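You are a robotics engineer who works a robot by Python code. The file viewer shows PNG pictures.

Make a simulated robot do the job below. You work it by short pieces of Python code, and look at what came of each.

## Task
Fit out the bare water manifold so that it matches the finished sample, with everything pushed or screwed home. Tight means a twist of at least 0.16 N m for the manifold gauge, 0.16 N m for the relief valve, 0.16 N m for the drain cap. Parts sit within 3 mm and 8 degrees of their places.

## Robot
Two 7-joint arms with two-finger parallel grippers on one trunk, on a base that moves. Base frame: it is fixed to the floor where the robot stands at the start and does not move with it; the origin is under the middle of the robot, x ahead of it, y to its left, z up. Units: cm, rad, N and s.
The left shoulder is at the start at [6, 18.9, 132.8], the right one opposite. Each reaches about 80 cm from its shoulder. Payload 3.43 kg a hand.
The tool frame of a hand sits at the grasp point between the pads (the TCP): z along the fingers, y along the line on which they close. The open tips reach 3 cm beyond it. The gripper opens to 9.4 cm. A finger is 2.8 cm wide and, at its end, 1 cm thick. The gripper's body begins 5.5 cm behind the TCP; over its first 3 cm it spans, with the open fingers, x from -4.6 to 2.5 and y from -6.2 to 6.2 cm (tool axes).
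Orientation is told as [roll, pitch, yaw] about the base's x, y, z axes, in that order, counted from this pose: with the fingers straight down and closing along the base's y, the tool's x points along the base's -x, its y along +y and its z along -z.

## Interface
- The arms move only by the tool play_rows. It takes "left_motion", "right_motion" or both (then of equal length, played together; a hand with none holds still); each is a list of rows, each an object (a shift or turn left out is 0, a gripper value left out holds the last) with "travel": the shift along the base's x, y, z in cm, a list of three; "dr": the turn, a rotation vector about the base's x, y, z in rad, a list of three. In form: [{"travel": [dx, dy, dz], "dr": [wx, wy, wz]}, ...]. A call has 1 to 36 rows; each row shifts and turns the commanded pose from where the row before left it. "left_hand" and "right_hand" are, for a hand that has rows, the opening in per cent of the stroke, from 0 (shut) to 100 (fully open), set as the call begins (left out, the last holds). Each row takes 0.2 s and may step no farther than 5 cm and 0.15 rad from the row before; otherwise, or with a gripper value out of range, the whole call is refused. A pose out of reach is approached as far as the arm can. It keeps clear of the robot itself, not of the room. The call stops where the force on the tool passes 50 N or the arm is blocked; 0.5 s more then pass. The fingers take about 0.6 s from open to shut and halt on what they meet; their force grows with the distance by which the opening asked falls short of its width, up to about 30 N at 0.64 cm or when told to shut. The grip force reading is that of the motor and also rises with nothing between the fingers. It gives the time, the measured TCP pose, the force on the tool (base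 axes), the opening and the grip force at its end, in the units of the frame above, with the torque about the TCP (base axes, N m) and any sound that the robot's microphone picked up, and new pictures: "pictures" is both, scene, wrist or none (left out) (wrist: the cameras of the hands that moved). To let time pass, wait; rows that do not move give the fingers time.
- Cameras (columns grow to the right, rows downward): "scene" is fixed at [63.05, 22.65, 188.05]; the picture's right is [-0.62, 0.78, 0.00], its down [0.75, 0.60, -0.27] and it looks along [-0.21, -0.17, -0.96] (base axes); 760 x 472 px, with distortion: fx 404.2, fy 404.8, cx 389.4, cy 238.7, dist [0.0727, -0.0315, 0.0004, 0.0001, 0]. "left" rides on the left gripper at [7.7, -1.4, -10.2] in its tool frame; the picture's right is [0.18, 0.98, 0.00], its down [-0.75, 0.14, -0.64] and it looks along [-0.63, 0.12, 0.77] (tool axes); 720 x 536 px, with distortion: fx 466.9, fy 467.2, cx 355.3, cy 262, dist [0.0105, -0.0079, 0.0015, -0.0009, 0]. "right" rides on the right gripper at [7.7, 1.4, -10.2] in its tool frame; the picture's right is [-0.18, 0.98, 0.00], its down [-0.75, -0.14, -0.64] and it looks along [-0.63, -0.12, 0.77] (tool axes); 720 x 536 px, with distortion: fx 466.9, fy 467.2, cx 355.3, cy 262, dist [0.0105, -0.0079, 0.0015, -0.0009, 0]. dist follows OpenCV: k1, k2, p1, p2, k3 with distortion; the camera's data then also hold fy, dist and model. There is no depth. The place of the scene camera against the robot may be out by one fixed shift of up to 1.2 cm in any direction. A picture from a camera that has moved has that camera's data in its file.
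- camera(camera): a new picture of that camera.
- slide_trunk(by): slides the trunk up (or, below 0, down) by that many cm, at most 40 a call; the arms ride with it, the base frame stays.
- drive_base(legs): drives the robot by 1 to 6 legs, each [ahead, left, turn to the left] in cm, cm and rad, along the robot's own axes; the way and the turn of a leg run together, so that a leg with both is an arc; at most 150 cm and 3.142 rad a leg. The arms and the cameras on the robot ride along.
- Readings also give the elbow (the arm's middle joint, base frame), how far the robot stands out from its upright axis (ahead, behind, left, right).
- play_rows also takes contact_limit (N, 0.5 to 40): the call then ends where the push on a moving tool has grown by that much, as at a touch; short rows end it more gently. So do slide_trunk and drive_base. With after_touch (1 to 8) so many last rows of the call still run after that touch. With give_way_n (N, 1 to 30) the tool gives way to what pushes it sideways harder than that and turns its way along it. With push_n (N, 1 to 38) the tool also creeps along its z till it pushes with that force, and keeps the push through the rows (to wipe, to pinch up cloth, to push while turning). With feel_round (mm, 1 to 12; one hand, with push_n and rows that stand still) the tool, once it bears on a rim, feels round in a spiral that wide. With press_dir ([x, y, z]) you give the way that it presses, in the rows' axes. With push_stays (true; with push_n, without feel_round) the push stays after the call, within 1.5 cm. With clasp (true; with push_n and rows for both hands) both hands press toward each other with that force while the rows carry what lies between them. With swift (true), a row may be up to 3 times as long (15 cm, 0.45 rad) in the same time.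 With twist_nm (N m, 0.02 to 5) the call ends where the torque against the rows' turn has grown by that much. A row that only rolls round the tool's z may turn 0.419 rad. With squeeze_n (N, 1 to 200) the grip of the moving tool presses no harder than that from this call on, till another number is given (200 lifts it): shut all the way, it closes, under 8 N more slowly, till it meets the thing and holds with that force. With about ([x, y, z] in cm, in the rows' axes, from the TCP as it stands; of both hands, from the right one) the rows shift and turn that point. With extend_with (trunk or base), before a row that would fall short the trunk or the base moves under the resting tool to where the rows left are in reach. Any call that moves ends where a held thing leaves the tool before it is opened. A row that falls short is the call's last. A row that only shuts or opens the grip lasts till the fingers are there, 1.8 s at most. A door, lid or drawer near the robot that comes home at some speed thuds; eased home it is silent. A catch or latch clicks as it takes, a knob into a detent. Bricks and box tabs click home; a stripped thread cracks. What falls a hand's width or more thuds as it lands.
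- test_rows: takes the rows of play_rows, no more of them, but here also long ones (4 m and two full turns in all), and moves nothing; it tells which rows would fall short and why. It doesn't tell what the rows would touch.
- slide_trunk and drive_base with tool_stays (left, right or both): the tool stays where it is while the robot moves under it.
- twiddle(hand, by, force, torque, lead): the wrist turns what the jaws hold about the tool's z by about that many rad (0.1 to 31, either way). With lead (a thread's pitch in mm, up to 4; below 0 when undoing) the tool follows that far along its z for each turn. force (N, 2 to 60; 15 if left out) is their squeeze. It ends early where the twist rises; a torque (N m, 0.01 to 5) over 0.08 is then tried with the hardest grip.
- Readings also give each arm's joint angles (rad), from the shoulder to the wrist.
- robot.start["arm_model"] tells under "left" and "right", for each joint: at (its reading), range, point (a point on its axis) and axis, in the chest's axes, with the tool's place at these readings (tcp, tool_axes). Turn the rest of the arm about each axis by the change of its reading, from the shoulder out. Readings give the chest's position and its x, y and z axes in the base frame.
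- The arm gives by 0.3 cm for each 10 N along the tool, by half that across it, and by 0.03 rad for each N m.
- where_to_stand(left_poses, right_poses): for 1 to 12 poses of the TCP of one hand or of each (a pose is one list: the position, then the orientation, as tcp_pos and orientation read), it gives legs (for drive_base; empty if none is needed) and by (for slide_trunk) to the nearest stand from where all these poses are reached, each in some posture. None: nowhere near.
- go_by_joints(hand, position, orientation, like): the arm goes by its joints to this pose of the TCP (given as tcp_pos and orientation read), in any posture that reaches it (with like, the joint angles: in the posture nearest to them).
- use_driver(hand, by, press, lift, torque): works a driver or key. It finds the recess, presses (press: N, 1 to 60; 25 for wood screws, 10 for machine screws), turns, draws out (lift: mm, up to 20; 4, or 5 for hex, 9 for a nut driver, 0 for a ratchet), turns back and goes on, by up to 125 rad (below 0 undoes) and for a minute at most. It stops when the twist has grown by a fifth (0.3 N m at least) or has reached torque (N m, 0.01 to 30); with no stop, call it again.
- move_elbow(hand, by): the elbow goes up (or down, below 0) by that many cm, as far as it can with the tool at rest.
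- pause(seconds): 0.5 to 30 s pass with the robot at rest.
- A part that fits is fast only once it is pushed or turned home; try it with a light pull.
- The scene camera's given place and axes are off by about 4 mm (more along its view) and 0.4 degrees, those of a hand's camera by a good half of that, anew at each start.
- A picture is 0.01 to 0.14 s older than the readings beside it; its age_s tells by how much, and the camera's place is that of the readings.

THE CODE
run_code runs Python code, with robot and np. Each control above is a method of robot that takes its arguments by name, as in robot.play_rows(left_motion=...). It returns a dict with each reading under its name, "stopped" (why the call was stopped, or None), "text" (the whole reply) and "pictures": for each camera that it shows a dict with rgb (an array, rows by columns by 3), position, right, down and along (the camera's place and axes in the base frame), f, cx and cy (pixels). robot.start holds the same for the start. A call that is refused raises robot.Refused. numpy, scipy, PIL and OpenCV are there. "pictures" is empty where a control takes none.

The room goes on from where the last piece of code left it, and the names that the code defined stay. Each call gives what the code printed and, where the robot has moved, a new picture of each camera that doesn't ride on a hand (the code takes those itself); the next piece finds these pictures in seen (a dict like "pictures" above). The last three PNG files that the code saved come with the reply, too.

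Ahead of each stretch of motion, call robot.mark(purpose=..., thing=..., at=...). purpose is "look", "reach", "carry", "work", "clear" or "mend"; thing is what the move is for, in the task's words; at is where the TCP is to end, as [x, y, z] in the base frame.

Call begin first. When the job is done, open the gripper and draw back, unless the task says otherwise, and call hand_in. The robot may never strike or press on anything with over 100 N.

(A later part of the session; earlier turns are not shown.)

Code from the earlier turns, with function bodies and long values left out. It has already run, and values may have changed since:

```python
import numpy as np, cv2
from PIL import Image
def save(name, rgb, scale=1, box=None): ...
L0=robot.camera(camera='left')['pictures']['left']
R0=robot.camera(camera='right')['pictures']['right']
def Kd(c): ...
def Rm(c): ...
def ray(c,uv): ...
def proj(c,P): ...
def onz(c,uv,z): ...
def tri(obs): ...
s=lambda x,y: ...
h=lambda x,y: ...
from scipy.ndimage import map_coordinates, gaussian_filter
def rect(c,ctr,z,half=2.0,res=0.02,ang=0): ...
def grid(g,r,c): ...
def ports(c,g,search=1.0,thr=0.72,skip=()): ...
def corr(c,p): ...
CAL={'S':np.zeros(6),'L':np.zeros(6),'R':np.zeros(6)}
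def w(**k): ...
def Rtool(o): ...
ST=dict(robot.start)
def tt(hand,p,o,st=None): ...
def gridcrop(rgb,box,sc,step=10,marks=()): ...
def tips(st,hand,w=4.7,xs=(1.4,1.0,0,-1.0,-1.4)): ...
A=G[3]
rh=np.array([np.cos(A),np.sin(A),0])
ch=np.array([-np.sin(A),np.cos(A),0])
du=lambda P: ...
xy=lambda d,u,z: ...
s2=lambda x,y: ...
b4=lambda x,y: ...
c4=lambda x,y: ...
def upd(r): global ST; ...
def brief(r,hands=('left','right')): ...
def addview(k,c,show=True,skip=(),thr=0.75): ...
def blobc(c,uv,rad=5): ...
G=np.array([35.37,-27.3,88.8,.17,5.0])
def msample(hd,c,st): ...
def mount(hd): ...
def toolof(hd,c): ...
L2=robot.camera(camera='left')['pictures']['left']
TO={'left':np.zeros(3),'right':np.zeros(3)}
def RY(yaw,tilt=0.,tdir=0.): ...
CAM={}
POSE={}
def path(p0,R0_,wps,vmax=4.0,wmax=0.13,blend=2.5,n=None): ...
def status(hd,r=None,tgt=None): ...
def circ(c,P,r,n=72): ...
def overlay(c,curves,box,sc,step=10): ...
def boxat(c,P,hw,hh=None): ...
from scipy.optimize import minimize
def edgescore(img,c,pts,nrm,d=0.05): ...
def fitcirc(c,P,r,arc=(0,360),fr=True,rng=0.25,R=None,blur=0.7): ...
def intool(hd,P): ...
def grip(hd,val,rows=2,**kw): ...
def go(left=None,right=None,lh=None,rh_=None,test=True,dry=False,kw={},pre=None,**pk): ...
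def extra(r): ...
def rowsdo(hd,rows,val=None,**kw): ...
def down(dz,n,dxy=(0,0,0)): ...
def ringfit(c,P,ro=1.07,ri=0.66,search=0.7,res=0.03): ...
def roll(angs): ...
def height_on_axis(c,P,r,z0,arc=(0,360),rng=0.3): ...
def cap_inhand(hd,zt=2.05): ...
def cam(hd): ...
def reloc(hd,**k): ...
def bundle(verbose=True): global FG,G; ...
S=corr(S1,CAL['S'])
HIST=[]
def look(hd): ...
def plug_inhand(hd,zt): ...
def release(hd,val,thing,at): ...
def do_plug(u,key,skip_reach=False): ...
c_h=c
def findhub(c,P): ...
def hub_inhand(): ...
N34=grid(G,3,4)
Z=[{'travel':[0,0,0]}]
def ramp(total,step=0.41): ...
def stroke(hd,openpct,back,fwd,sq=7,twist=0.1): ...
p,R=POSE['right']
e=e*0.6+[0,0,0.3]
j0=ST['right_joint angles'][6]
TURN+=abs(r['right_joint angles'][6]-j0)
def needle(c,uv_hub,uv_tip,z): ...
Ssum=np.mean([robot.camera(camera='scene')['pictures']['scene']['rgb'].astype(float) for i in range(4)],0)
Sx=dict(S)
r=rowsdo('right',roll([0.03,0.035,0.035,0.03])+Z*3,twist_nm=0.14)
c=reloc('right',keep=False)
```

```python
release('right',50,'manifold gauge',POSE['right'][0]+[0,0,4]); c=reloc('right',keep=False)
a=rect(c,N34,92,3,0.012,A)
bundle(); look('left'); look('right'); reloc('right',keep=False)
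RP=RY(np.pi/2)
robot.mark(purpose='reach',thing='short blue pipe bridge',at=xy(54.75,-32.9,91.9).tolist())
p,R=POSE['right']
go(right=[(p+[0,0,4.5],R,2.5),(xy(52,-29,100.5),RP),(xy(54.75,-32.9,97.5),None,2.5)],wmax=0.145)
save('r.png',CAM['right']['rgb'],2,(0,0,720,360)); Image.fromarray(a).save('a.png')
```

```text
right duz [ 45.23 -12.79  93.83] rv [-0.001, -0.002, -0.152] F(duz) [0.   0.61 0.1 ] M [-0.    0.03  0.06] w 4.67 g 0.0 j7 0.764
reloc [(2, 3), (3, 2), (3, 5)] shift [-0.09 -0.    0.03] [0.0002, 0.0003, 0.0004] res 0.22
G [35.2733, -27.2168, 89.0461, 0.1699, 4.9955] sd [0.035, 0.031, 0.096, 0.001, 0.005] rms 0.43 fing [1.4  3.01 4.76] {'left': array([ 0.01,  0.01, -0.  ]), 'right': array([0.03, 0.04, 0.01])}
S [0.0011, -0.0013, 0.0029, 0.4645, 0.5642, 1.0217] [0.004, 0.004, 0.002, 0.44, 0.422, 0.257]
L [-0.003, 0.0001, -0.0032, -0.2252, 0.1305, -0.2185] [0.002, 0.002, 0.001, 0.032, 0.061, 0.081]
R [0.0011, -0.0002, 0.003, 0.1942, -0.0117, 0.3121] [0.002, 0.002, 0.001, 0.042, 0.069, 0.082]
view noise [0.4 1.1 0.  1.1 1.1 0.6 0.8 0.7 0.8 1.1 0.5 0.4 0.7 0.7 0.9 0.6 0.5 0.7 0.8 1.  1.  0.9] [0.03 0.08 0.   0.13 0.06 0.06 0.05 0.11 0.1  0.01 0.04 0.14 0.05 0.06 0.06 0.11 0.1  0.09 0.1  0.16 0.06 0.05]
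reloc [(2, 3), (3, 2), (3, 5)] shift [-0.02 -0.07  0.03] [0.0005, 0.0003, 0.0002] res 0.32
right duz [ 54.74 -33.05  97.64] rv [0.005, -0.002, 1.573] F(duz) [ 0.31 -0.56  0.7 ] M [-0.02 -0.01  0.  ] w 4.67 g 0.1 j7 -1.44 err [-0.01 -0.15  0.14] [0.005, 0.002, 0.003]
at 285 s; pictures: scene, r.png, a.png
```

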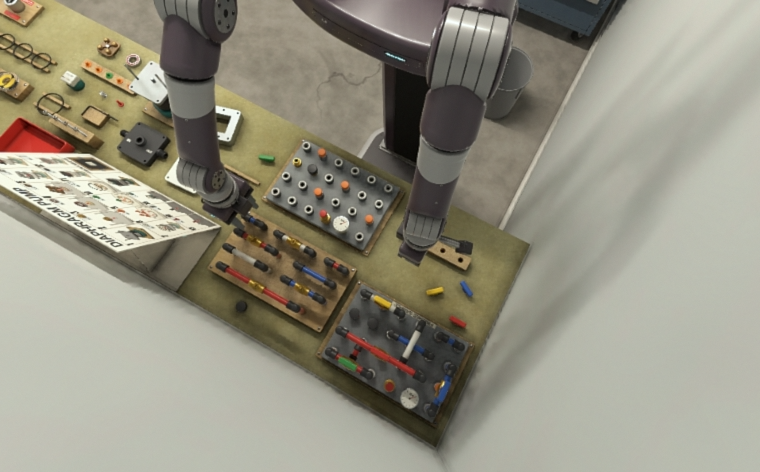

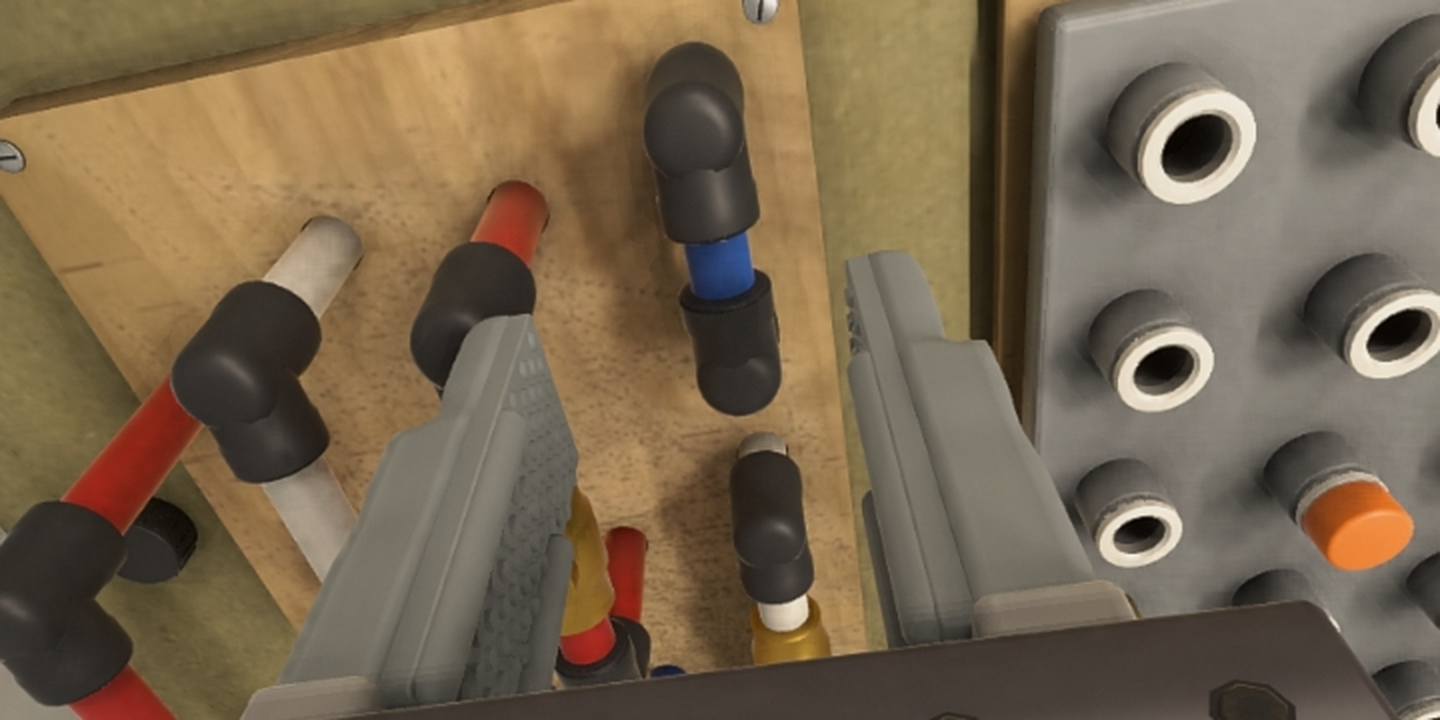

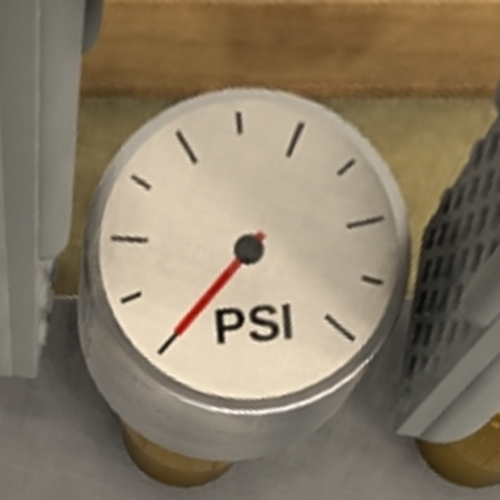

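```python
def pix_in_tool(hd,uv,z):
    c=look(hd); p,R=POSE[hd]; v=R.T@ray(c,uv); o=R.T@(c['position']-p); return o+v*(z-o[2])/v[2]
print(pix_in_tool('right',(350.0,203.2),1.85))
hl=[x for x in HIST if x[0]=='left']
for hd,c0 in hl[3:40:4]:
    p,R=toolof(hd,c0); p=p+R@TO[hd]; cc=corr(c0,CAL['L']); Q,rr,sc=fitcirc(cc,p+R@[0,0,2.25],0.99,(110,250),fr=False,rng=0.4,R=-R[:,2]); print(R.T@(Q-p),round(sc,1),end=' | ')
print()
UP=np.array([0,0,1.])
def sil_cyl(c,P0,P1,r,n=10):
    a=P1-P0; L=np.linalg.norm(a); a=a/L; v=c['position']-P0; v=v-a*(v@a); D=np.linalg.norm(v); v/=D; w_=np.cross(a,v)
    pts=[];nr=[]
    for sg in(1,-1):
        N=v*(r/D)+sg*w_*np.sqrt(1-(r/D)**2)
        for t in np.linspace(0,1,n): pts.append(P0+a*L*t+N*r); nr.append(N)
    return np.array(pts),np.array(nr)
def sil_sph(c,P,r,out,n=24,lim=1.5):
    v=c['position']-P; D=np.linalg.norm(v); v/=D; e1=out-v*(out@v); e1/=np.linalg.norm(e1); e2=np.cross(v,e1)
    t=np.linspace(-lim,lim,n); N=v*(r/D)+np.sqrt(1-(r/D)**2)*(np.outer(np.cos(t),e1)+np.outer(np.sin(t),e2))
    return P+N*r,N
def ring_arc(c,P,a,r,n=12,lim=0.9):
    v=c['position']-P; v=v-a*(v@a); v/=np.linalg.norm(v); w_=np.cross(a,v); t=np.linspace(-lim,lim,n)
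    return P+r*(np.outer(np.cos(t),v)+np.outer(np.sin(t),w_)),np.tile(a,(n,1))
DIM=dict(rp=0.6,rs=0.84,ls=1.95,lv=1.95,rv=0.92,hv=1.7)
def jmodel(c,C,a,span,valve=False,legs=0,up=UP,D=None,feet=None):
    D=D or DIM; out=[]; h_=span/2
    if valve:
        for sg in(1,-1):
            out.append(sil_cyl(c,C+sg*a*(D['hv']+.2),C+sg*a*(h_-D['ls']-.3),D['rp'],6))
            P=C+sg*a*D['hv']; facing=(c['position']-P)@(sg*a)>0
            out.append(ring_arc(c,P,a,D['rp'] if facing else D['rv']-0.05))
    else: out.append(sil_cyl(c,C-a*(h_-D['ls']-.2),C+a*(h_-D['ls']-.2),D['rp'],int(2*span)))
    for sg in(1,-1):
        E=C+sg*a*h_; P=E-sg*a*D['ls']; facing=(c['position']-P)@(-sg*a)>0
        out.append(sil_cyl(c,E-sg*a*0.6,P,D['rs'],7)); out.append(ring_arc(c,P,a,D['rp'] if facing else D['rs']))
        out.append(sil_sph(c,E,D['rs'],sg*a+up*1.0,14,0.9))
        if legs: out.append(sil_cyl(c,E-up*D['lv'],E-up*legs,D['rp'],8))
    return np.vstack([o[0] for o in out]),np.vstack([o[1] for o in out])
def jdraw(c,*a,**k): return proj(c,jmodel(c,*a,**k)[0])
look('right'); c=reloc('right'); c_bs=c
Rc0=corr(R0,CAL['R']); Lc2=corr(L2,CAL['L']); Lc0=corr(L0,CAL['L'])
def imgf(c,b=0.7): return gaussian_filter(np.asarray(c['rgb']).astype(np.float32),(b,b,0))
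def jscore(img,c,pts,nr,mask=None):
    d=max(0.04,1.1*np.linalg.norm(c['position']-pts.mean(0))/c['f'])
    a=proj(c,pts+nr*d); b=proj(c,pts-nr*d)
    f=lambda uv:np.array([map_coordinates(img[...,k],[uv[:,1],uv[:,0]],order=1,mode='nearest') for k in range(3)]).T
    s_=np.sqrt(np.linalg.norm(f(a)-f(b),axis=1)+4)
    if mask is not None: s_=s_[mask]
    return s_.mean()
views=[(c_bs,imgf(c_bs)),(Rc0,imgf(Rc0)),(Lc2,imgf(Lc2))]
def f(x):
    D=dict(DIM,rp=x[3],rs=x[4],ls=x[5]); return -sum(wt*jscore(im,cc,*jmodel(cc,xy(*x[:3]),ch,5,D=D)) for (cc,im),wt in zip(views,(2,1,1)))
best=min(([d,u,z,.6,.84,1.95] for d in (54.55,54.65,54.75,54.85) for u in (-33,-32.9,-32.8,-32.7,-32.6) for z in (89.6,89.8,90,90.2,90.4)),key=f)
o=minimize(f,best,method='Nelder-Mead',options=dict(initial_simplex=np.array(best)+np.r_[np.zeros((1,6)),np.eye(6)*0.04],xatol=0.003,fatol=1e-4)); print(best,o.x,o.fun)
x=o.x; D=dict(DIM,rp=x[3],rs=x[4],ls=x[5])
Image.fromarray(np.hstack([overlay(c_bs,[jdraw(c_bs,xy(*x[:3]),ch,5,D=D)],(300,10,420,220),4,20)]+[overlay(cc,[jdraw(cc,xy(*x[:3]),ch,5,D=D,legs=3)],boxat(cc,xy(*x[:3]),60,70),6) for cc in (Rc0,)])).save('a.png')
Image.fromarray(overlay(Lc2,[jdraw(Lc2,xy(*x[:3]),ch,5,D=D,legs=3)],(0,110,130,200),7)).save('b.png')
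```

```text
[-0.01  0.01  1.85]
[-0.16  0.02  2.25] 6.4 | [ 0.1  -0.12  2.25] 6.3 | [-0.11 -0.02  2.25] 7.8 | [ 0.34 -0.    2.25] 5.8 | [ 0.13 -0.04  2.25] 5.9 | [-0.32 -0.14  2.25] 5.3 | 
reloc [(3, 0), (3, 1), (3, 2)] shift [ 0.09  0.05 -0.06] [-0.0003, -0.0005, -0.0006] res 0.18
[54.55, -32.7, 90.4, 0.6, 0.84, 1.95] [ 54.53 -32.72  90.23   0.6    0.91   1.96] -29.40884780883789
at 285 s; pictures: a.png, b.png
```

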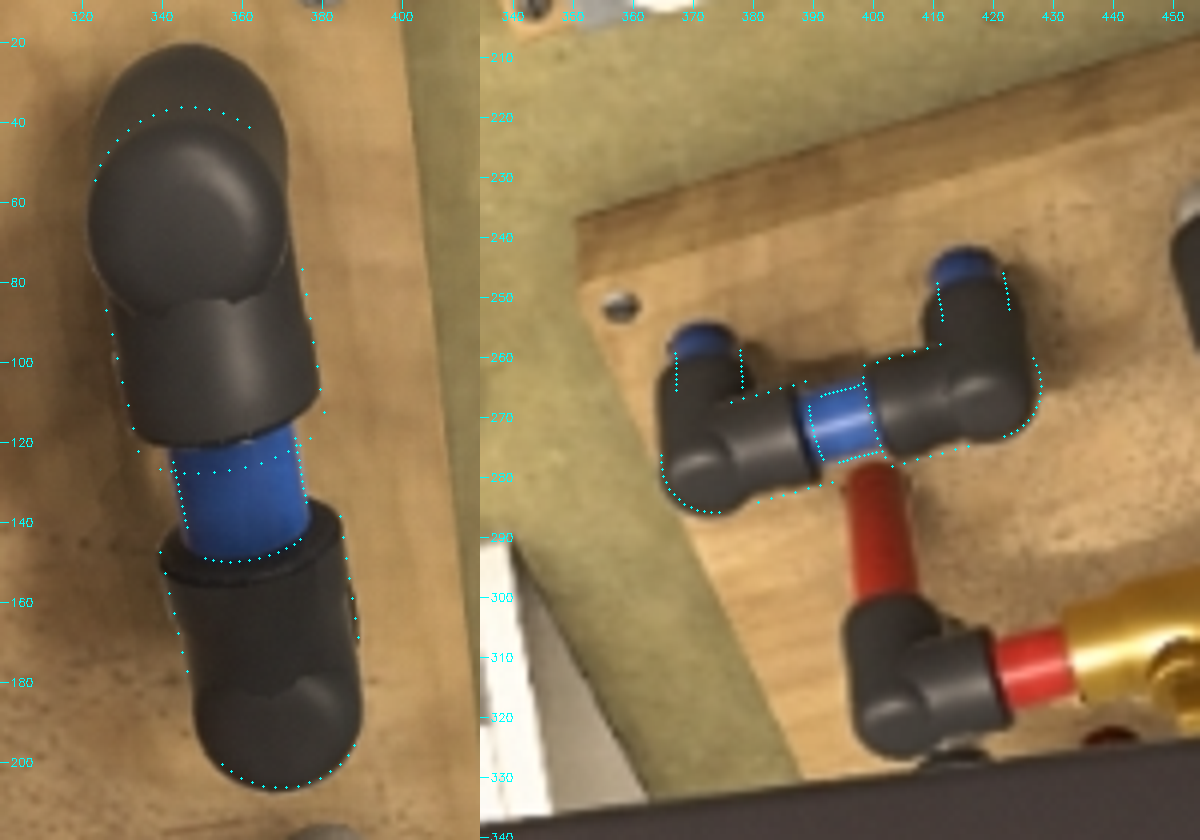

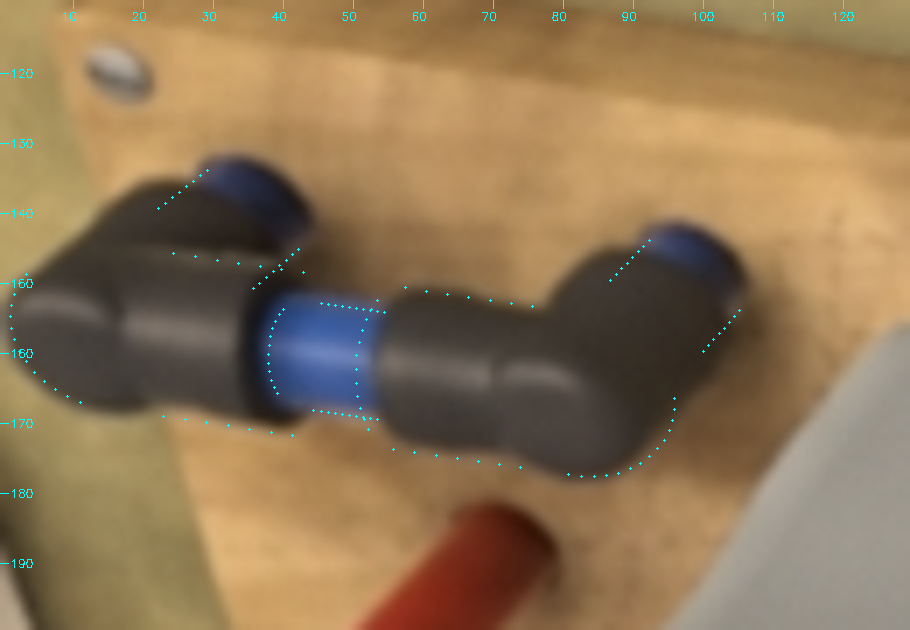

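```python
DIM=dict(rp=0.6,rs=0.85,rb=0.9,ls=1.8,lv=1.8,rv=0.92,hv=1.7)
def jmodel(c,C,a,span,valve=False,legs=0,up=UP,D=None,foot=None):
    D=D or DIM; out=[]; h_=span/2
    if valve:
        for sg in(1,-1):
            out.append(sil_cyl(c,C+sg*a*(D['hv']+.3),C+sg*a*(h_-D['ls']-.4),D['rp'],max(5,int(span/2))))
            P=C+sg*a*D['hv']; facing=(c['position']-P)@(sg*a)>0
            out.append(ring_arc(c,P,a,D['rp'] if facing else D['rv']-0.05,lim=0.9 if facing else 0.7))
    else: out.append(sil_cyl(c,C-a*(h_-D['ls']-.3),C+a*(h_-D['ls']-.3),D['rp'],int(2*span)))
    for sg in(1,-1):
        E=C+sg*a*h_; P=E-sg*a*D['ls']; facing=(c['position']-P)@(-sg*a)>0
        out.append(sil_cyl(c,E-sg*a*0.9,P,D['rs'],7)); out.append(ring_arc(c,P,a,D['rp'] if facing else D['rs']))
        v=c['position']-E; vh=v-up*(v@up)
        if (vh@(sg*a))/np.linalg.norm(vh)>0.6:   # camera beyond this end: the ball stands against its own sleeve
            q,nq=ring_arc(c,E-up*D['lv'],up,D['rs'],14,1.0); nq=q-(E-up*D['lv']); out.append((q,nq/np.linalg.norm(nq,axis=1,keepdims=True)))
        else: out.append(sil_sph(c,E,D['rb'],sg*a+up*1.0,14,0.9))
        if legs: out.append(sil_cyl(c,E-up*(D['lv']+.6),E-up*legs,D['rp'],8))
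        if foot:
            q,nq=ring_arc(c,E-up*foot,up,D['rp'],8,1.0); nq=q-(E-up*foot); out.append((q,nq/np.linalg.norm(nq,axis=1,keepdims=True)))
    return np.vstack([o[0] for o in out]),np.vstack([o[1] for o in out])
def f(x):
    D=dict(DIM,rp=x[3],rs=x[4],ls=x[5],rb=x[6],lv=x[7]); t=0
    for i,((cc,im),wt) in enumerate(zip(views,(2,1,1))):
        sh=np.zeros(3) if i==0 else np.r_[x[6+2*i:8+2*i],0]
        t-=wt*jscore(im,cc,*jmodel(cc,xy(*x[:3])+sh,ch,5,D=D))-3*(sh@sh)
    return t
res=[]
for z in (89.8,90.0,90.2):
    best=min(([d,u,z,.6,.85,1.8,.9,1.8,0,0,0,0] for d in (54.5,54.6,54.7) for u in (-33,-32.9,-32.8,-32.7,-32.6)),key=f)
    o=minimize(f,best,method='Nelder-Mead',options=dict(initial_simplex=np.array(best)+np.r_[np.zeros((1,12)),np.eye(12)*0.04],xatol=0.003,fatol=1e-3,maxfev=1500)); print(o.x,o.fun); res.append(o)
x=min(res,key=lambda o:o.fun).x; D=dict(DIM,rp=x[3],rs=x[4],ls=x[5],rb=x[6],lv=x[7])
Image.fromarray(np.hstack([overlay(c_bs,[jdraw(c_bs,xy(*x[:3]),ch,5,D=D)],(300,10,420,220),4,20)]+[overlay(cc,[jdraw(cc,xy(*x[:3])+[x[8],x[9],0],ch,5,D=D,foot=x[2]-87.1)],boxat(cc,xy(*x[:3]),60,70),6) for cc in (Rc0,)])).save('a.png')
Image.fromarray(overlay(Lc2,[jdraw(Lc2,xy(*x[:3])+[x[10],x[11],0],ch,5,D=D,foot=x[2]-87.1)],(0,110,130,200),7)).save('b.png')
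```

```text
[ 54.55 -32.76  90.01   0.61   0.92   1.86   1.06   1.7    0.07  -0.02   0.03  -0.01] -33.58879174932881
[ 54.55 -32.79  90.1    0.61   0.9    1.86   1.04   1.83  -0.     0.03  -0.02   0.06] -33.88733504419775
[ 54.54 -32.83  90.19   0.6    0.9    1.86   1.03   1.7   -0.1    0.07  -0.1    0.15] -33.73973507906224
at 285 s; pictures: a.png, b.png
```

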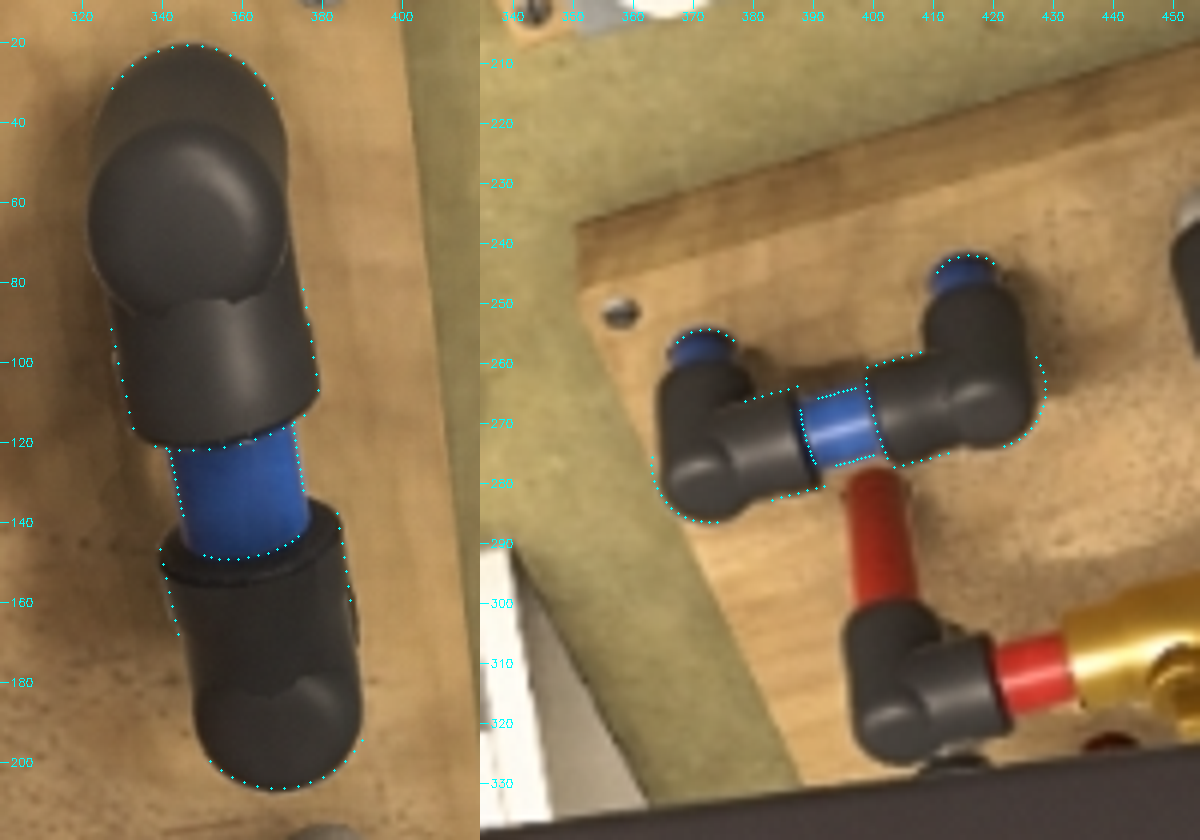

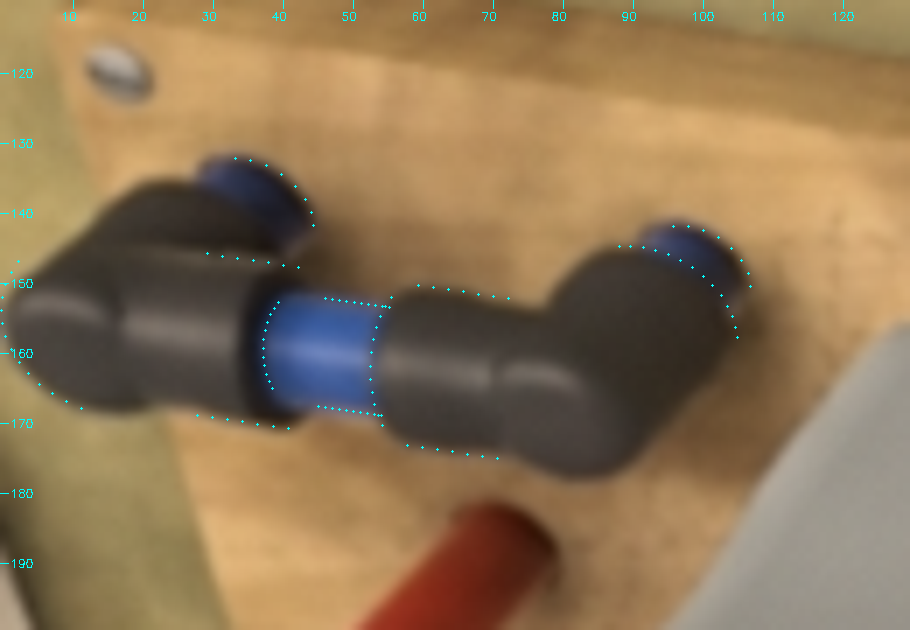

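```python
def fitball(c,P,r,arcs,z,rng=0.25):
    """silhouette of a ball; arcs in picture degrees (0 = right, 90 = down)"""
    img=imgf(c,0.6); Rc_=Rm(c)
    def mk(x):
        Pq=np.array([P[0]+x[0],P[1]+x[1],z]); v=c['position']-Pq; Dd=np.linalg.norm(v); v/=Dd
        e1=Rc_[0]-v*(Rc_[0]@v); e1/=np.linalg.norm(e1); e2=np.cross(e1,v); e2*=np.sign(e2@Rc_[1])
        t=np.radians(np.concatenate([np.arange(a,b,4) for a,b in arcs])); rr=r+x[2]
        N=v*(rr/Dd)+np.sqrt(1-(rr/Dd)**2)*(np.outer(np.cos(t),e1)+np.outer(np.sin(t),e2)); return Pq,Pq+N*rr,N
    def f(x):
        _,pts,nr=mk(x); a=proj(c,pts+nr*0.025); b=proj(c,pts-nr*0.025)
        g=lambda uv:np.array([map_coordinates(img[...,k],[uv[:,1],uv[:,0]],order=3,mode='nearest') for k in range(3)]).T
        return -np.linalg.norm(g(a)-g(b),axis=1).mean()
    return mk,f
for z in (89.8,90.0,90.2,90.4):
    a_=onz(c,(346.3,66.5),z); b_=onz(c,(369,185.4),z)
    r1=24.65/466.9*((a_-c['position'])@c['along']); r2=21/466.9*((b_-c['position'])@c['along'])
    print(z,du(a_),du(b_),du((a_+b_)/2),np.linalg.norm(a_-b_).round(3),round(r1,3),round(r2,3))
# feet of the rack's legs, seen from this picture and earlier ones
for nm,cc,uv in (('R0',Rc0,(371.8,259.3)),('R0',Rc0,(415.2,246.7))):
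    print(nm,du(onz(cc,uv,87.1)))
print('screw',du(tri([(c,(380,3.5)),(Rc0,(358.1,251.9)),(Lc2,(16.5,120))])[0]))
print('screw far',du(onz(c,(3,78.5),87.15)))
```

```text
89.8 [ 54.61 -35.03  89.8 ] [ 54.6  -29.95  89.8 ] [ 54.61 -32.49  89.8 ] 5.084 0.902 0.913
90.0 [ 54.6  -35.09  90.  ] [ 54.59 -30.07  90.  ] [ 54.59 -32.58  90.  ] 5.027 0.891 0.903
90.2 [ 54.58 -35.15  90.2 ] [ 54.57 -30.18  90.2 ] [ 54.58 -32.67  90.2 ] 4.969 0.881 0.893
90.4 [ 54.57 -35.22  90.4 ] [ 54.56 -30.3   90.4 ] [ 54.56 -32.76  90.4 ] 4.911 0.871 0.882
R0 [ 54.61 -35.33  87.1 ]
R0 [ 54.55 -30.33  87.1 ]
screw [ 53.05 -36.34  87.18]
screw far [ 69.29 -36.35  87.15]
at 285 s; pictures: none, as the robot has not moved
```

```python
def jscore(img,c,pts,nr,mask=None,px=0.7):
    d=px*np.linalg.norm(c['position']-pts.mean(0))/c['f']
    a=proj(c,pts+nr*d); b=proj(c,pts-nr*d)
    f=lambda uv:np.array([map_coordinates(img[...,k],[uv[:,1],uv[:,0]],order=1,mode='nearest') for k in range(3)]).T
    s_=(np.linalg.norm(f(a)-f(b),axis=1)+2)**0.7
    if mask is not None: s_=s_[mask]
    return s_.mean()
im_=imgf(c,0.8)
def f(x):
    D=dict(DIM,rs=x[3],ls=x[4],lv=x[5],rb=0.9,rp=0.6); return -jscore(im_,c,*jmodel(c,xy(*x[:3]),ch,5,D=D))
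for z in (89.9,90.1,90.3):
  for u in (-32.6,-32.75):
    best=[54.57,u,z,.86,1.85,1.8]
    o=minimize(f,best,method='Nelder-Mead',options=dict(initial_simplex=np.array(best)+np.r_[np.zeros((1,6)),np.eye(6)*0.04],xatol=0.003,fatol=1e-3,maxfev=1500)); print(o.x,o.fun)
print(du(onz(c,(354,120.8),90.96)),du(onz(c,(358,149.3),90.7)),du(c['position']))
Image.fromarray(np.hstack([overlay(c,[],(305,10,405,215),6,10),overlay(c,[jdraw(c,xy(54.57,-32.65,90.1),ch,5,D=dict(DIM,rs=.86,ls=1.85))],(305,10,405,215),6,10)])).save('a.png')
```

```text
[ 54.48 -33.21  91.04   0.85   1.9    1.15] -14.601880073547363
[ 54.48 -33.21  91.04   0.85   1.9    1.15] -14.601812362670898
[ 54.51 -32.93  90.61   0.88   1.79   1.88] -13.935652732849121
[ 54.48 -33.21  91.04   0.86   1.9    1.15] -14.601583480834961
[ 54.52 -32.85  90.51   0.89   2.     2.06] -13.477801322937012
[ 54.5  -33.01  90.75   0.87   1.81   1.64] -14.078718185424805
[ 54.62 -33.44  90.96] [ 54.7  -32.16  90.7 ] [ 53.3  -40.45 107.46]
at 285 s; pictures: a.png
```

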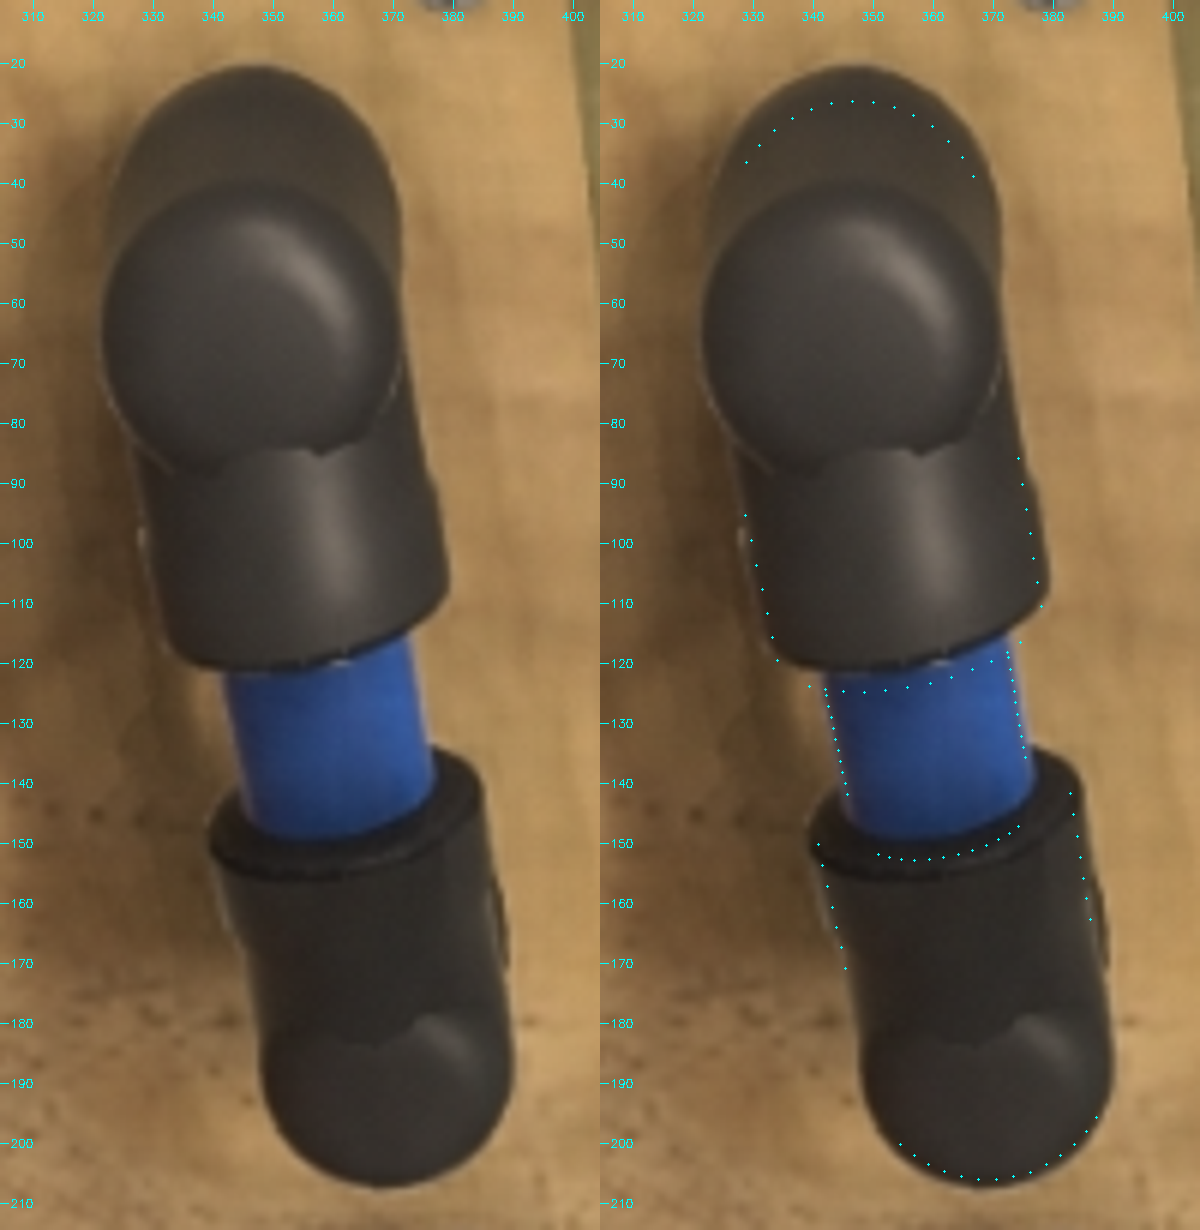

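```python
DIM=dict(rp=0.6,rs=0.89,ls=1.86,lv=1.86,rv=0.92,hv=1.7)
def jmodel(c,C,a,span,valve=False,legs=0,up=UP,D=None,foot=None):
    D=D or DIM; out=[]; h_=span/2
    if valve:
        for sg in(1,-1):
            out.append(sil_cyl(c,C+sg*a*(D['hv']+.3),C+sg*a*(h_-D['ls']-.4),D['rp'],max(5,int(span/2))))
            P=C+sg*a*D['hv']; facing=(c['position']-P)@(sg*a)>0
            out.append(ring_arc(c,P,a,D['rp'] if facing else D['rv']-0.05,lim=0.9 if facing else 0.7))
    else: out.append(sil_cyl(c,C-a*(h_-D['ls']-.3),C+a*(h_-D['ls']-.3),D['rp'],int(2*span)))
    for sg in(1,-1):
        E=C+sg*a*h_; P=E-sg*a*D['ls']; facing=(c['position']-P)@(-sg*a)>0
        out.append(sil_cyl(c,E-sg*a*0.9,P,D['rs'],5)); out.append(ring_arc(c,P,a,D['rp'] if facing else D['rs'],n=16,lim=0.9 if facing else 0.7))
        if legs: out.append(sil_cyl(c,E-up*(D['lv']+.6),E-up*legs,D['rp'],8))
        if foot:
            q,nq=ring_arc(c,E-up*foot,up,D['rp'],8,1.0); nq=q-(E-up*foot); out.append((q,nq/np.linalg.norm(nq,axis=1,keepdims=True)))
    return np.vstack([o[0] for o in out]),np.vstack([o[1] for o in out])
def visible(hd,pts,w_=None):
    c=cam(hd); p,R=POSE[hd]; w_=ST[hd+'_width'] if w_ is None else w_
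    o=R.T@(c['position']-p); q=(pts-p)@R; t=np.linspace(0.2,0.985,60)[:,None,None]; s_=o+(q-o)*t
    x,y,z=s_[...,0],np.abs(s_[...,1]),s_[...,2]
    fing=(np.abs(x)<1.5)&(z<3.08)&(z>-6)&(y>w_/2-np.where(z<1.5,0.3,0.08))&(y<w_/2+np.where(z<0.7,1.95,1.3))
    body=(x<2.9)&(x>-4.6)&(y<6.2)&(z<-5.3)
    uv=proj(c,pts)
    return ~(fing|body).any(0)&(uv[:,0]>3)&(uv[:,0]<716)&(uv[:,1]>3)&(uv[:,1]<530)
def jfit(hd,C,a,span,valve=False,rng=0.4,fityaw=False,up=UP):
    c=cam(hd); img=imgf(c,0.9); b=np.cross(up,a)
    def mk(x):
        aa=a*np.cos(x[2])+b*np.sin(x[2]); return C+x[0]*a+x[1]*b,aa
    m=visible(hd,jmodel(c,C,a,span,valve,up=up)[0])
    def f(x):
        x=np.r_[x,0][:3]; Cc,aa=mk(x); return -jscore(img,c,*jmodel(c,Cc,aa,span,valve,up=up),mask=m,px=0.9)
    g=np.arange(-rng,rng+1e-6,0.06); best=list(min(((i,j) for i in g for j in g),key=f))
    for it in range(2):
        x0=np.r_[best,0][:3] if fityaw else np.array(best); n=len(x0)
        o=minimize(f,x0,method='Nelder-Mead',options=dict(initial_simplex=x0+np.r_[np.zeros((1,n)),np.diag([.03,.03,.005][:n])],xatol=0.002,fatol=1e-3))
        best=list(o.x); Cc,aa=mk(np.r_[o.x,0][:3]); m=visible(hd,jmodel(c,Cc,aa,span,valve,up=up)[0])
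    return Cc,aa,-o.fun,proj(c,jmodel(c,Cc,aa,span,valve,up=up)[0][m])
ZL=90.1
C,a_,sc,pts=jfit('right',xy(54.57,-32.8,ZL),ch,5); print(du(C),sc,intool('right',C))
go(right=[(C+[0,0,5],RP,2.5),(C+[0,0,2.0],None,1.6)],rh_=30)
c=reloc('right'); status('right')
C2,a_,sc,pts=jfit('right',C,ch,5); print(du(C2),sc,intool('right',C2))
Image.fromarray(overlay(c,[pts],(250,40,470,330),4,20)).save('a.png')
```

```text
[ 54.55 -32.79  90.1 ] 14.271721839904785 [-0.16  0.28  7.46]
right duz [ 54.46 -32.76  92.04] rv [0.004, 0.003, 1.573] F(duz) [-0.2  -0.57  0.4 ] M [ 0.02 -0.01  0.04] w 2.87 g 0.2 j7 -1.431 err [-0.09  0.02 -0.06] [0.0, 0.004, 0.002]
reloc [(3, 0), (3, 1)] shift [0.12 0.1  0.05] [0.0002, 0.0001, -0.0007] res 0.18
right duz [ 54.58 -32.67  92.09] rv [0.004, 0.003, 1.573] F(duz) [-0.2  -0.57  0.4 ] M [ 0.02 -0.01  0.04] w 2.87 g 0.2 j7 -1.431
[ 54.57 -32.77  90.1 ] 7.346219539642334 [ 0.11 -0.01  1.99]
at 286 s; pictures: scene, a.png
```

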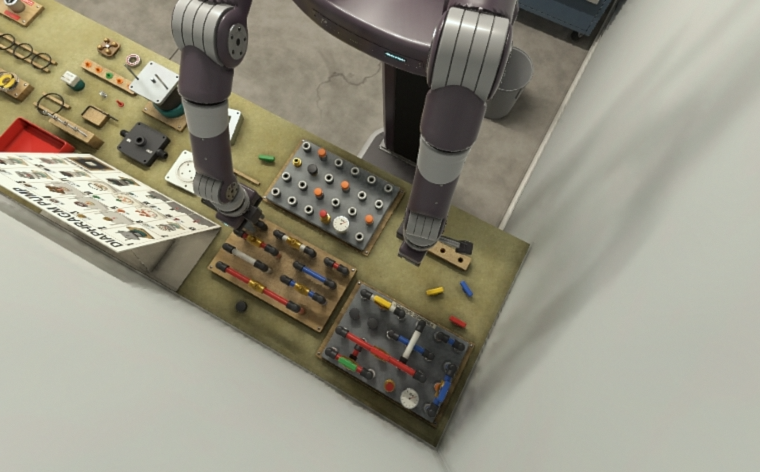

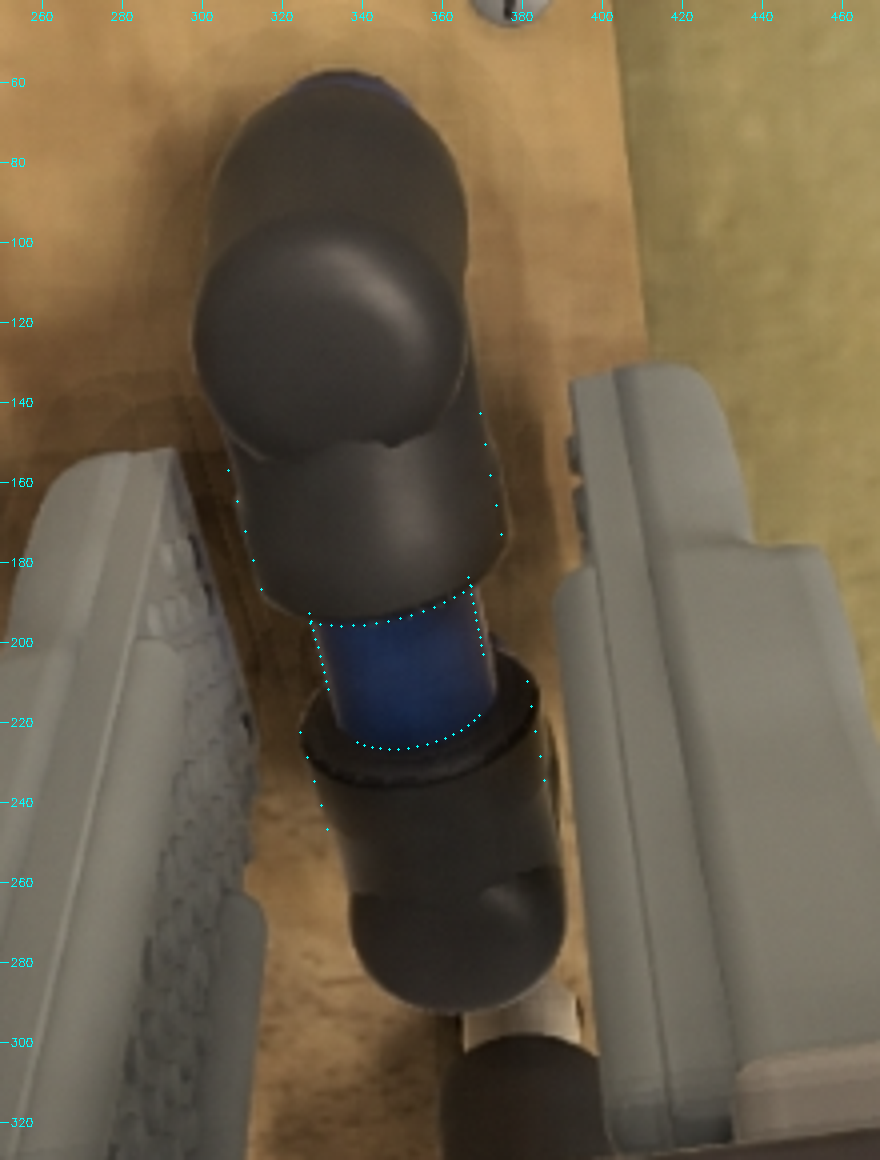

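```python
JO=intool('right',C2)
r=grip('right',0,rows=1,squeeze_n=200); assert 1.5<r['right_width']<1.95
def jhand(hd,off,span,valve=False,Rrel=np.eye(3),rng=0.2):
    """refit the held bridge; off: its centre in the tool frame; Rrel: bridge axes in the tool frame"""
    p,R=POSE[hd]; B=R@Rrel
    Cc,aa,sc,pts=jfit(hd,p+R@off,B[:,0],span,valve,rng=rng,up=-B[:,2]); o=intool(hd,Cc); print('in hand',o,round(sc,1)); return o,pts
JO,pts=jhand('right',JO,5)
M_=(grid(G,0,4)+grid(G,0,5))/2
T=M_-RP@np.array([JO[0],JO[1],0]); T[2]=M_[2]+1.0+4.7+JO[2]
robot.mark(purpose='carry',thing='short blue pipe bridge',at=(M_+[0,0,5.0]).tolist())
p=POSE['right'][0]
go(right=[(p+[0,0,3],RP,1.8),(p+[0,0,8.3]-1.5*rh,None,3),(T+[0,0,3.3]+2*rh-2*ch,None),(T,None,2)])
c=reloc('right'); status('right'); JO,pts=jhand('right',JO,5); p,R=POSE['right']; print('to go',du(M_-(p+R@JO)))
E=p+R@(JO+[2.5,0,0])
Image.fromarray(overlay(c,[pts,circ(c,grid(G,0,4),1.07)]+[circ(c,E-[0,0,L],0.6) for L in (4.7,)],(250,10,470,300),4,20)).save('a.png')
save('r.png',CAM['right']['rgb'],2,(0,0,720,360))
```

```text
right duz [ 54.48 -32.69  92.2 ] rv [-0.004, 0.006, 1.572] F(duz) [-0.24  0.95  1.1 ] M [0.03 0.   0.02] w 1.78 g 29.9 j7 -1.414
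in hand [0.12 0.04 1.99] 6.7
right duz [30.14 -9.97 96.65] rv [0.003, -0.006, 1.573] F(duz) [-0.05  0.31 -0.1 ] M [-0.02 -0.01 -0.01] w 1.78 g 30.0 j7 -0.682 err [-0.06  0.21 -0.08] [0.006, -0.002, 0.002]
reloc [(1, 4), (1, 5), (2, 4), (3, 5)] shift [ 0.06 -0.17  0.02] [-0.0007, 0.0004, -0.0003] res 0.46
right duz [ 30.2  -10.15  96.68] rv [0.003, -0.005, 1.572] F(duz) [-0.05  0.31 -0.1 ] M [-0.02 -0.01 -0.01] w 1.78 g 30.0 j7 -0.682
in hand [ 0.18 -0.18  1.99] 5.3
to go [-0.23  0.01 -5.64]
at 290 s; pictures: scene, a.png, r.png
```

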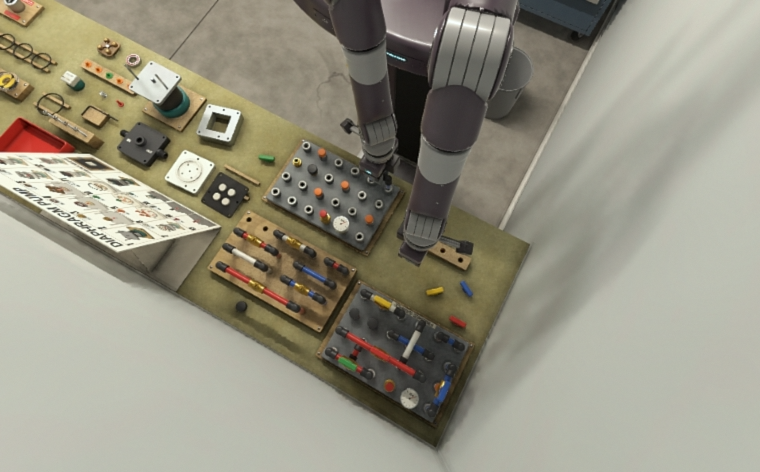

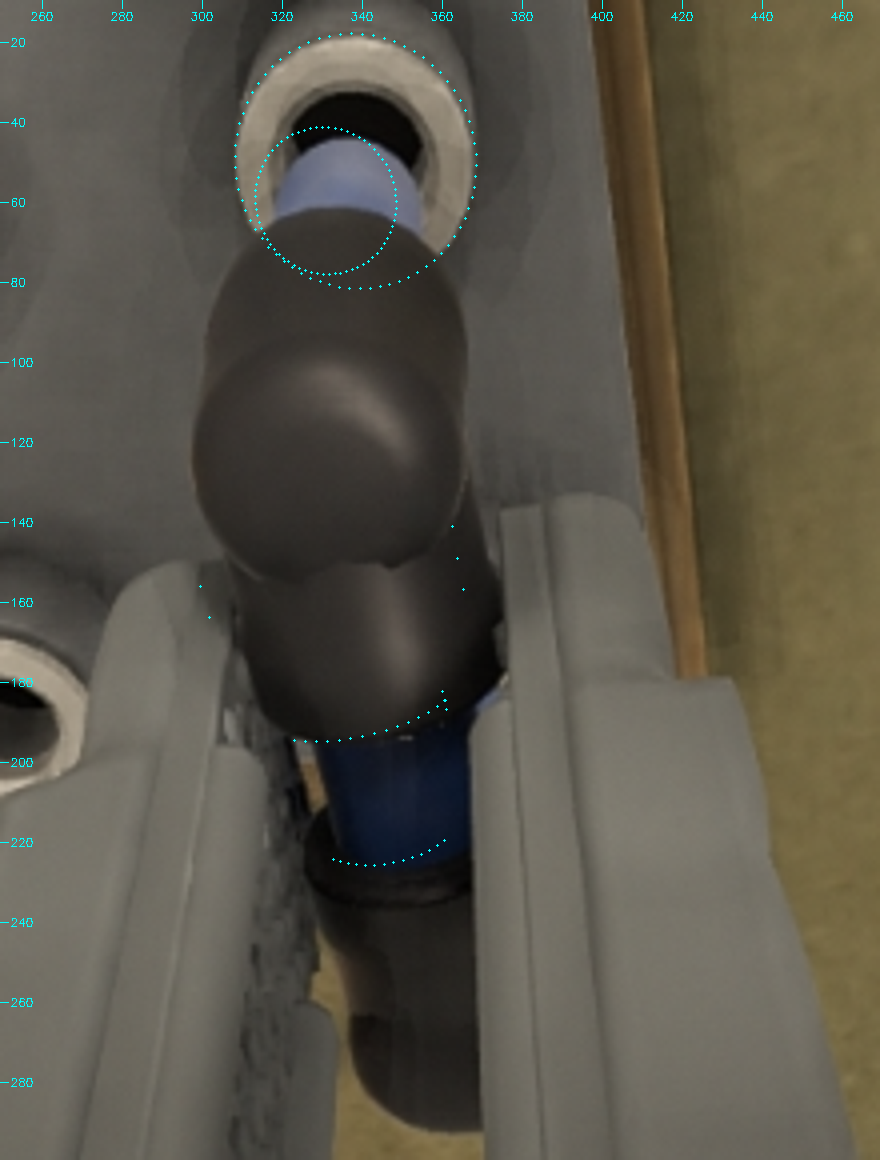

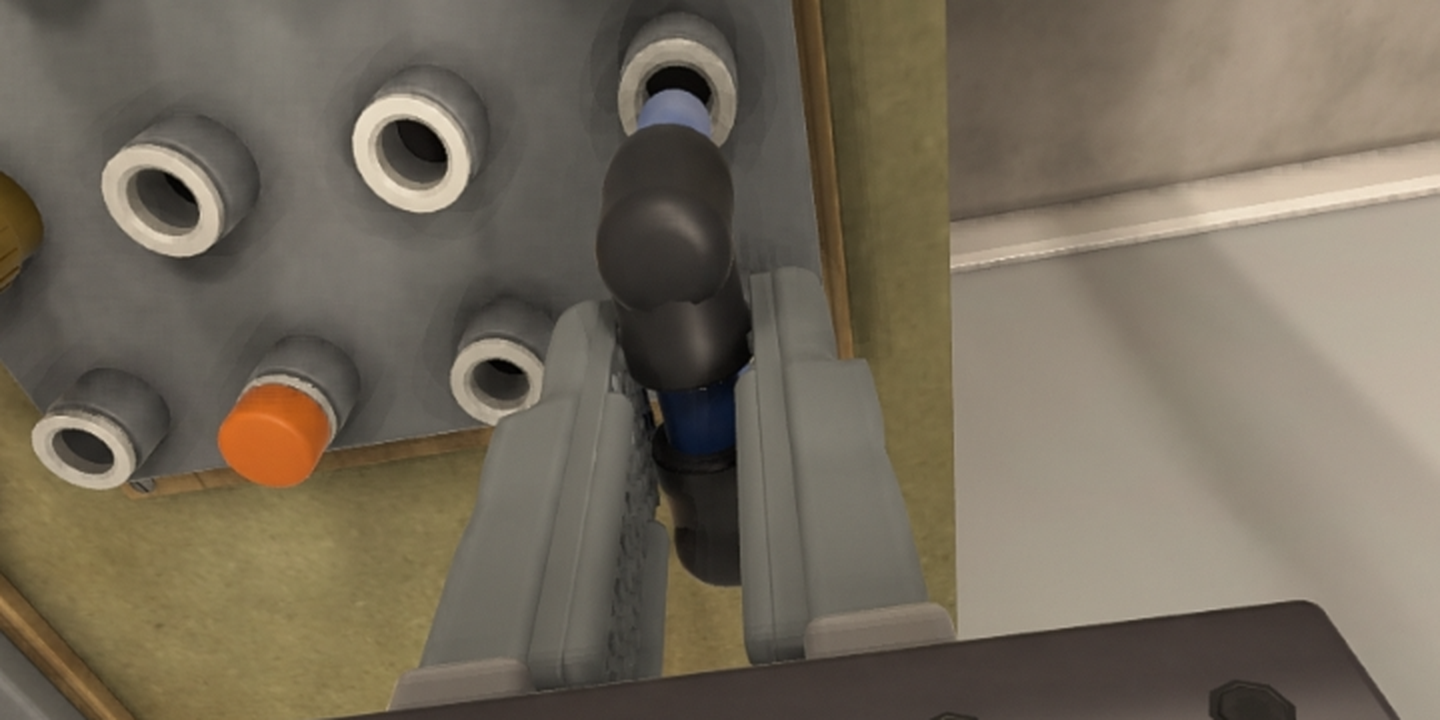

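```python
JO=np.array([0.12,0,1.99])
def insert(hd,M_,off,L,limit=22,Rrel=np.eye(3),axis=None,extra_=0.9):
    p,R=POSE[hd]; B=R@Rrel; tip=p+R@off+B[:,2]*L
    e=M_-tip; h0=-e[2]; e[2]=0
    dyaw=0
    if axis is not None:
        a=B[:,0]; dyaw=np.arcsin(np.cross(a,axis)[2])*np.sign(a@axis)
    print('to go',du(e),'height',round(h0,2),'yaw',round(dyaw,4)); assert np.linalg.norm(e)<0.7
    rows=[dict(r_,dr=[0,0,dyaw/2]) for r_ in down(max(h0-0.45,0.1),2,e)]+down(min(h0,0.45)+1.6+extra_,10)
    r=rowsdo(hd,rows,contact_limit=limit)
    c=reloc(hd,keep=False); p,R=POSE[hd]; print('bar centre',du(p+R@off),'above rim',round((p+R@off)[2]-M_[2],2)); return r
r=insert('right',M_,JO,4.7,axis=ch)
save('r.png',CAM['right']['rgb'],2,(0,0,720,360))
```

```text
to go [-0.05 -0.07  0.  ] height 0.94 yaw -0.0014
  > heard: snap
  > stopped in row 12 (right hand): the force on the tool changed by as much as was asked; the commanded pose now lies on the row's line, as far along as the tool got
right duz [ 30.12 -10.15  94.32] rv [-0.0, -0.004, 1.574] F(duz) [ 0.61 -0.   -0.8 ] M [-0.1   0.07 -0.04] w 1.78 g 30.3 j7 -0.677
reloc [(1, 4), (2, 4)] shift [ 0.06 -0.1  -0.01] [-0.0002, -0.0001, -0.0002] res 0.05
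bar centre [ 30.18 -10.36  92.32] above rim 3.27
at 293 s; pictures: scene, r.png
```

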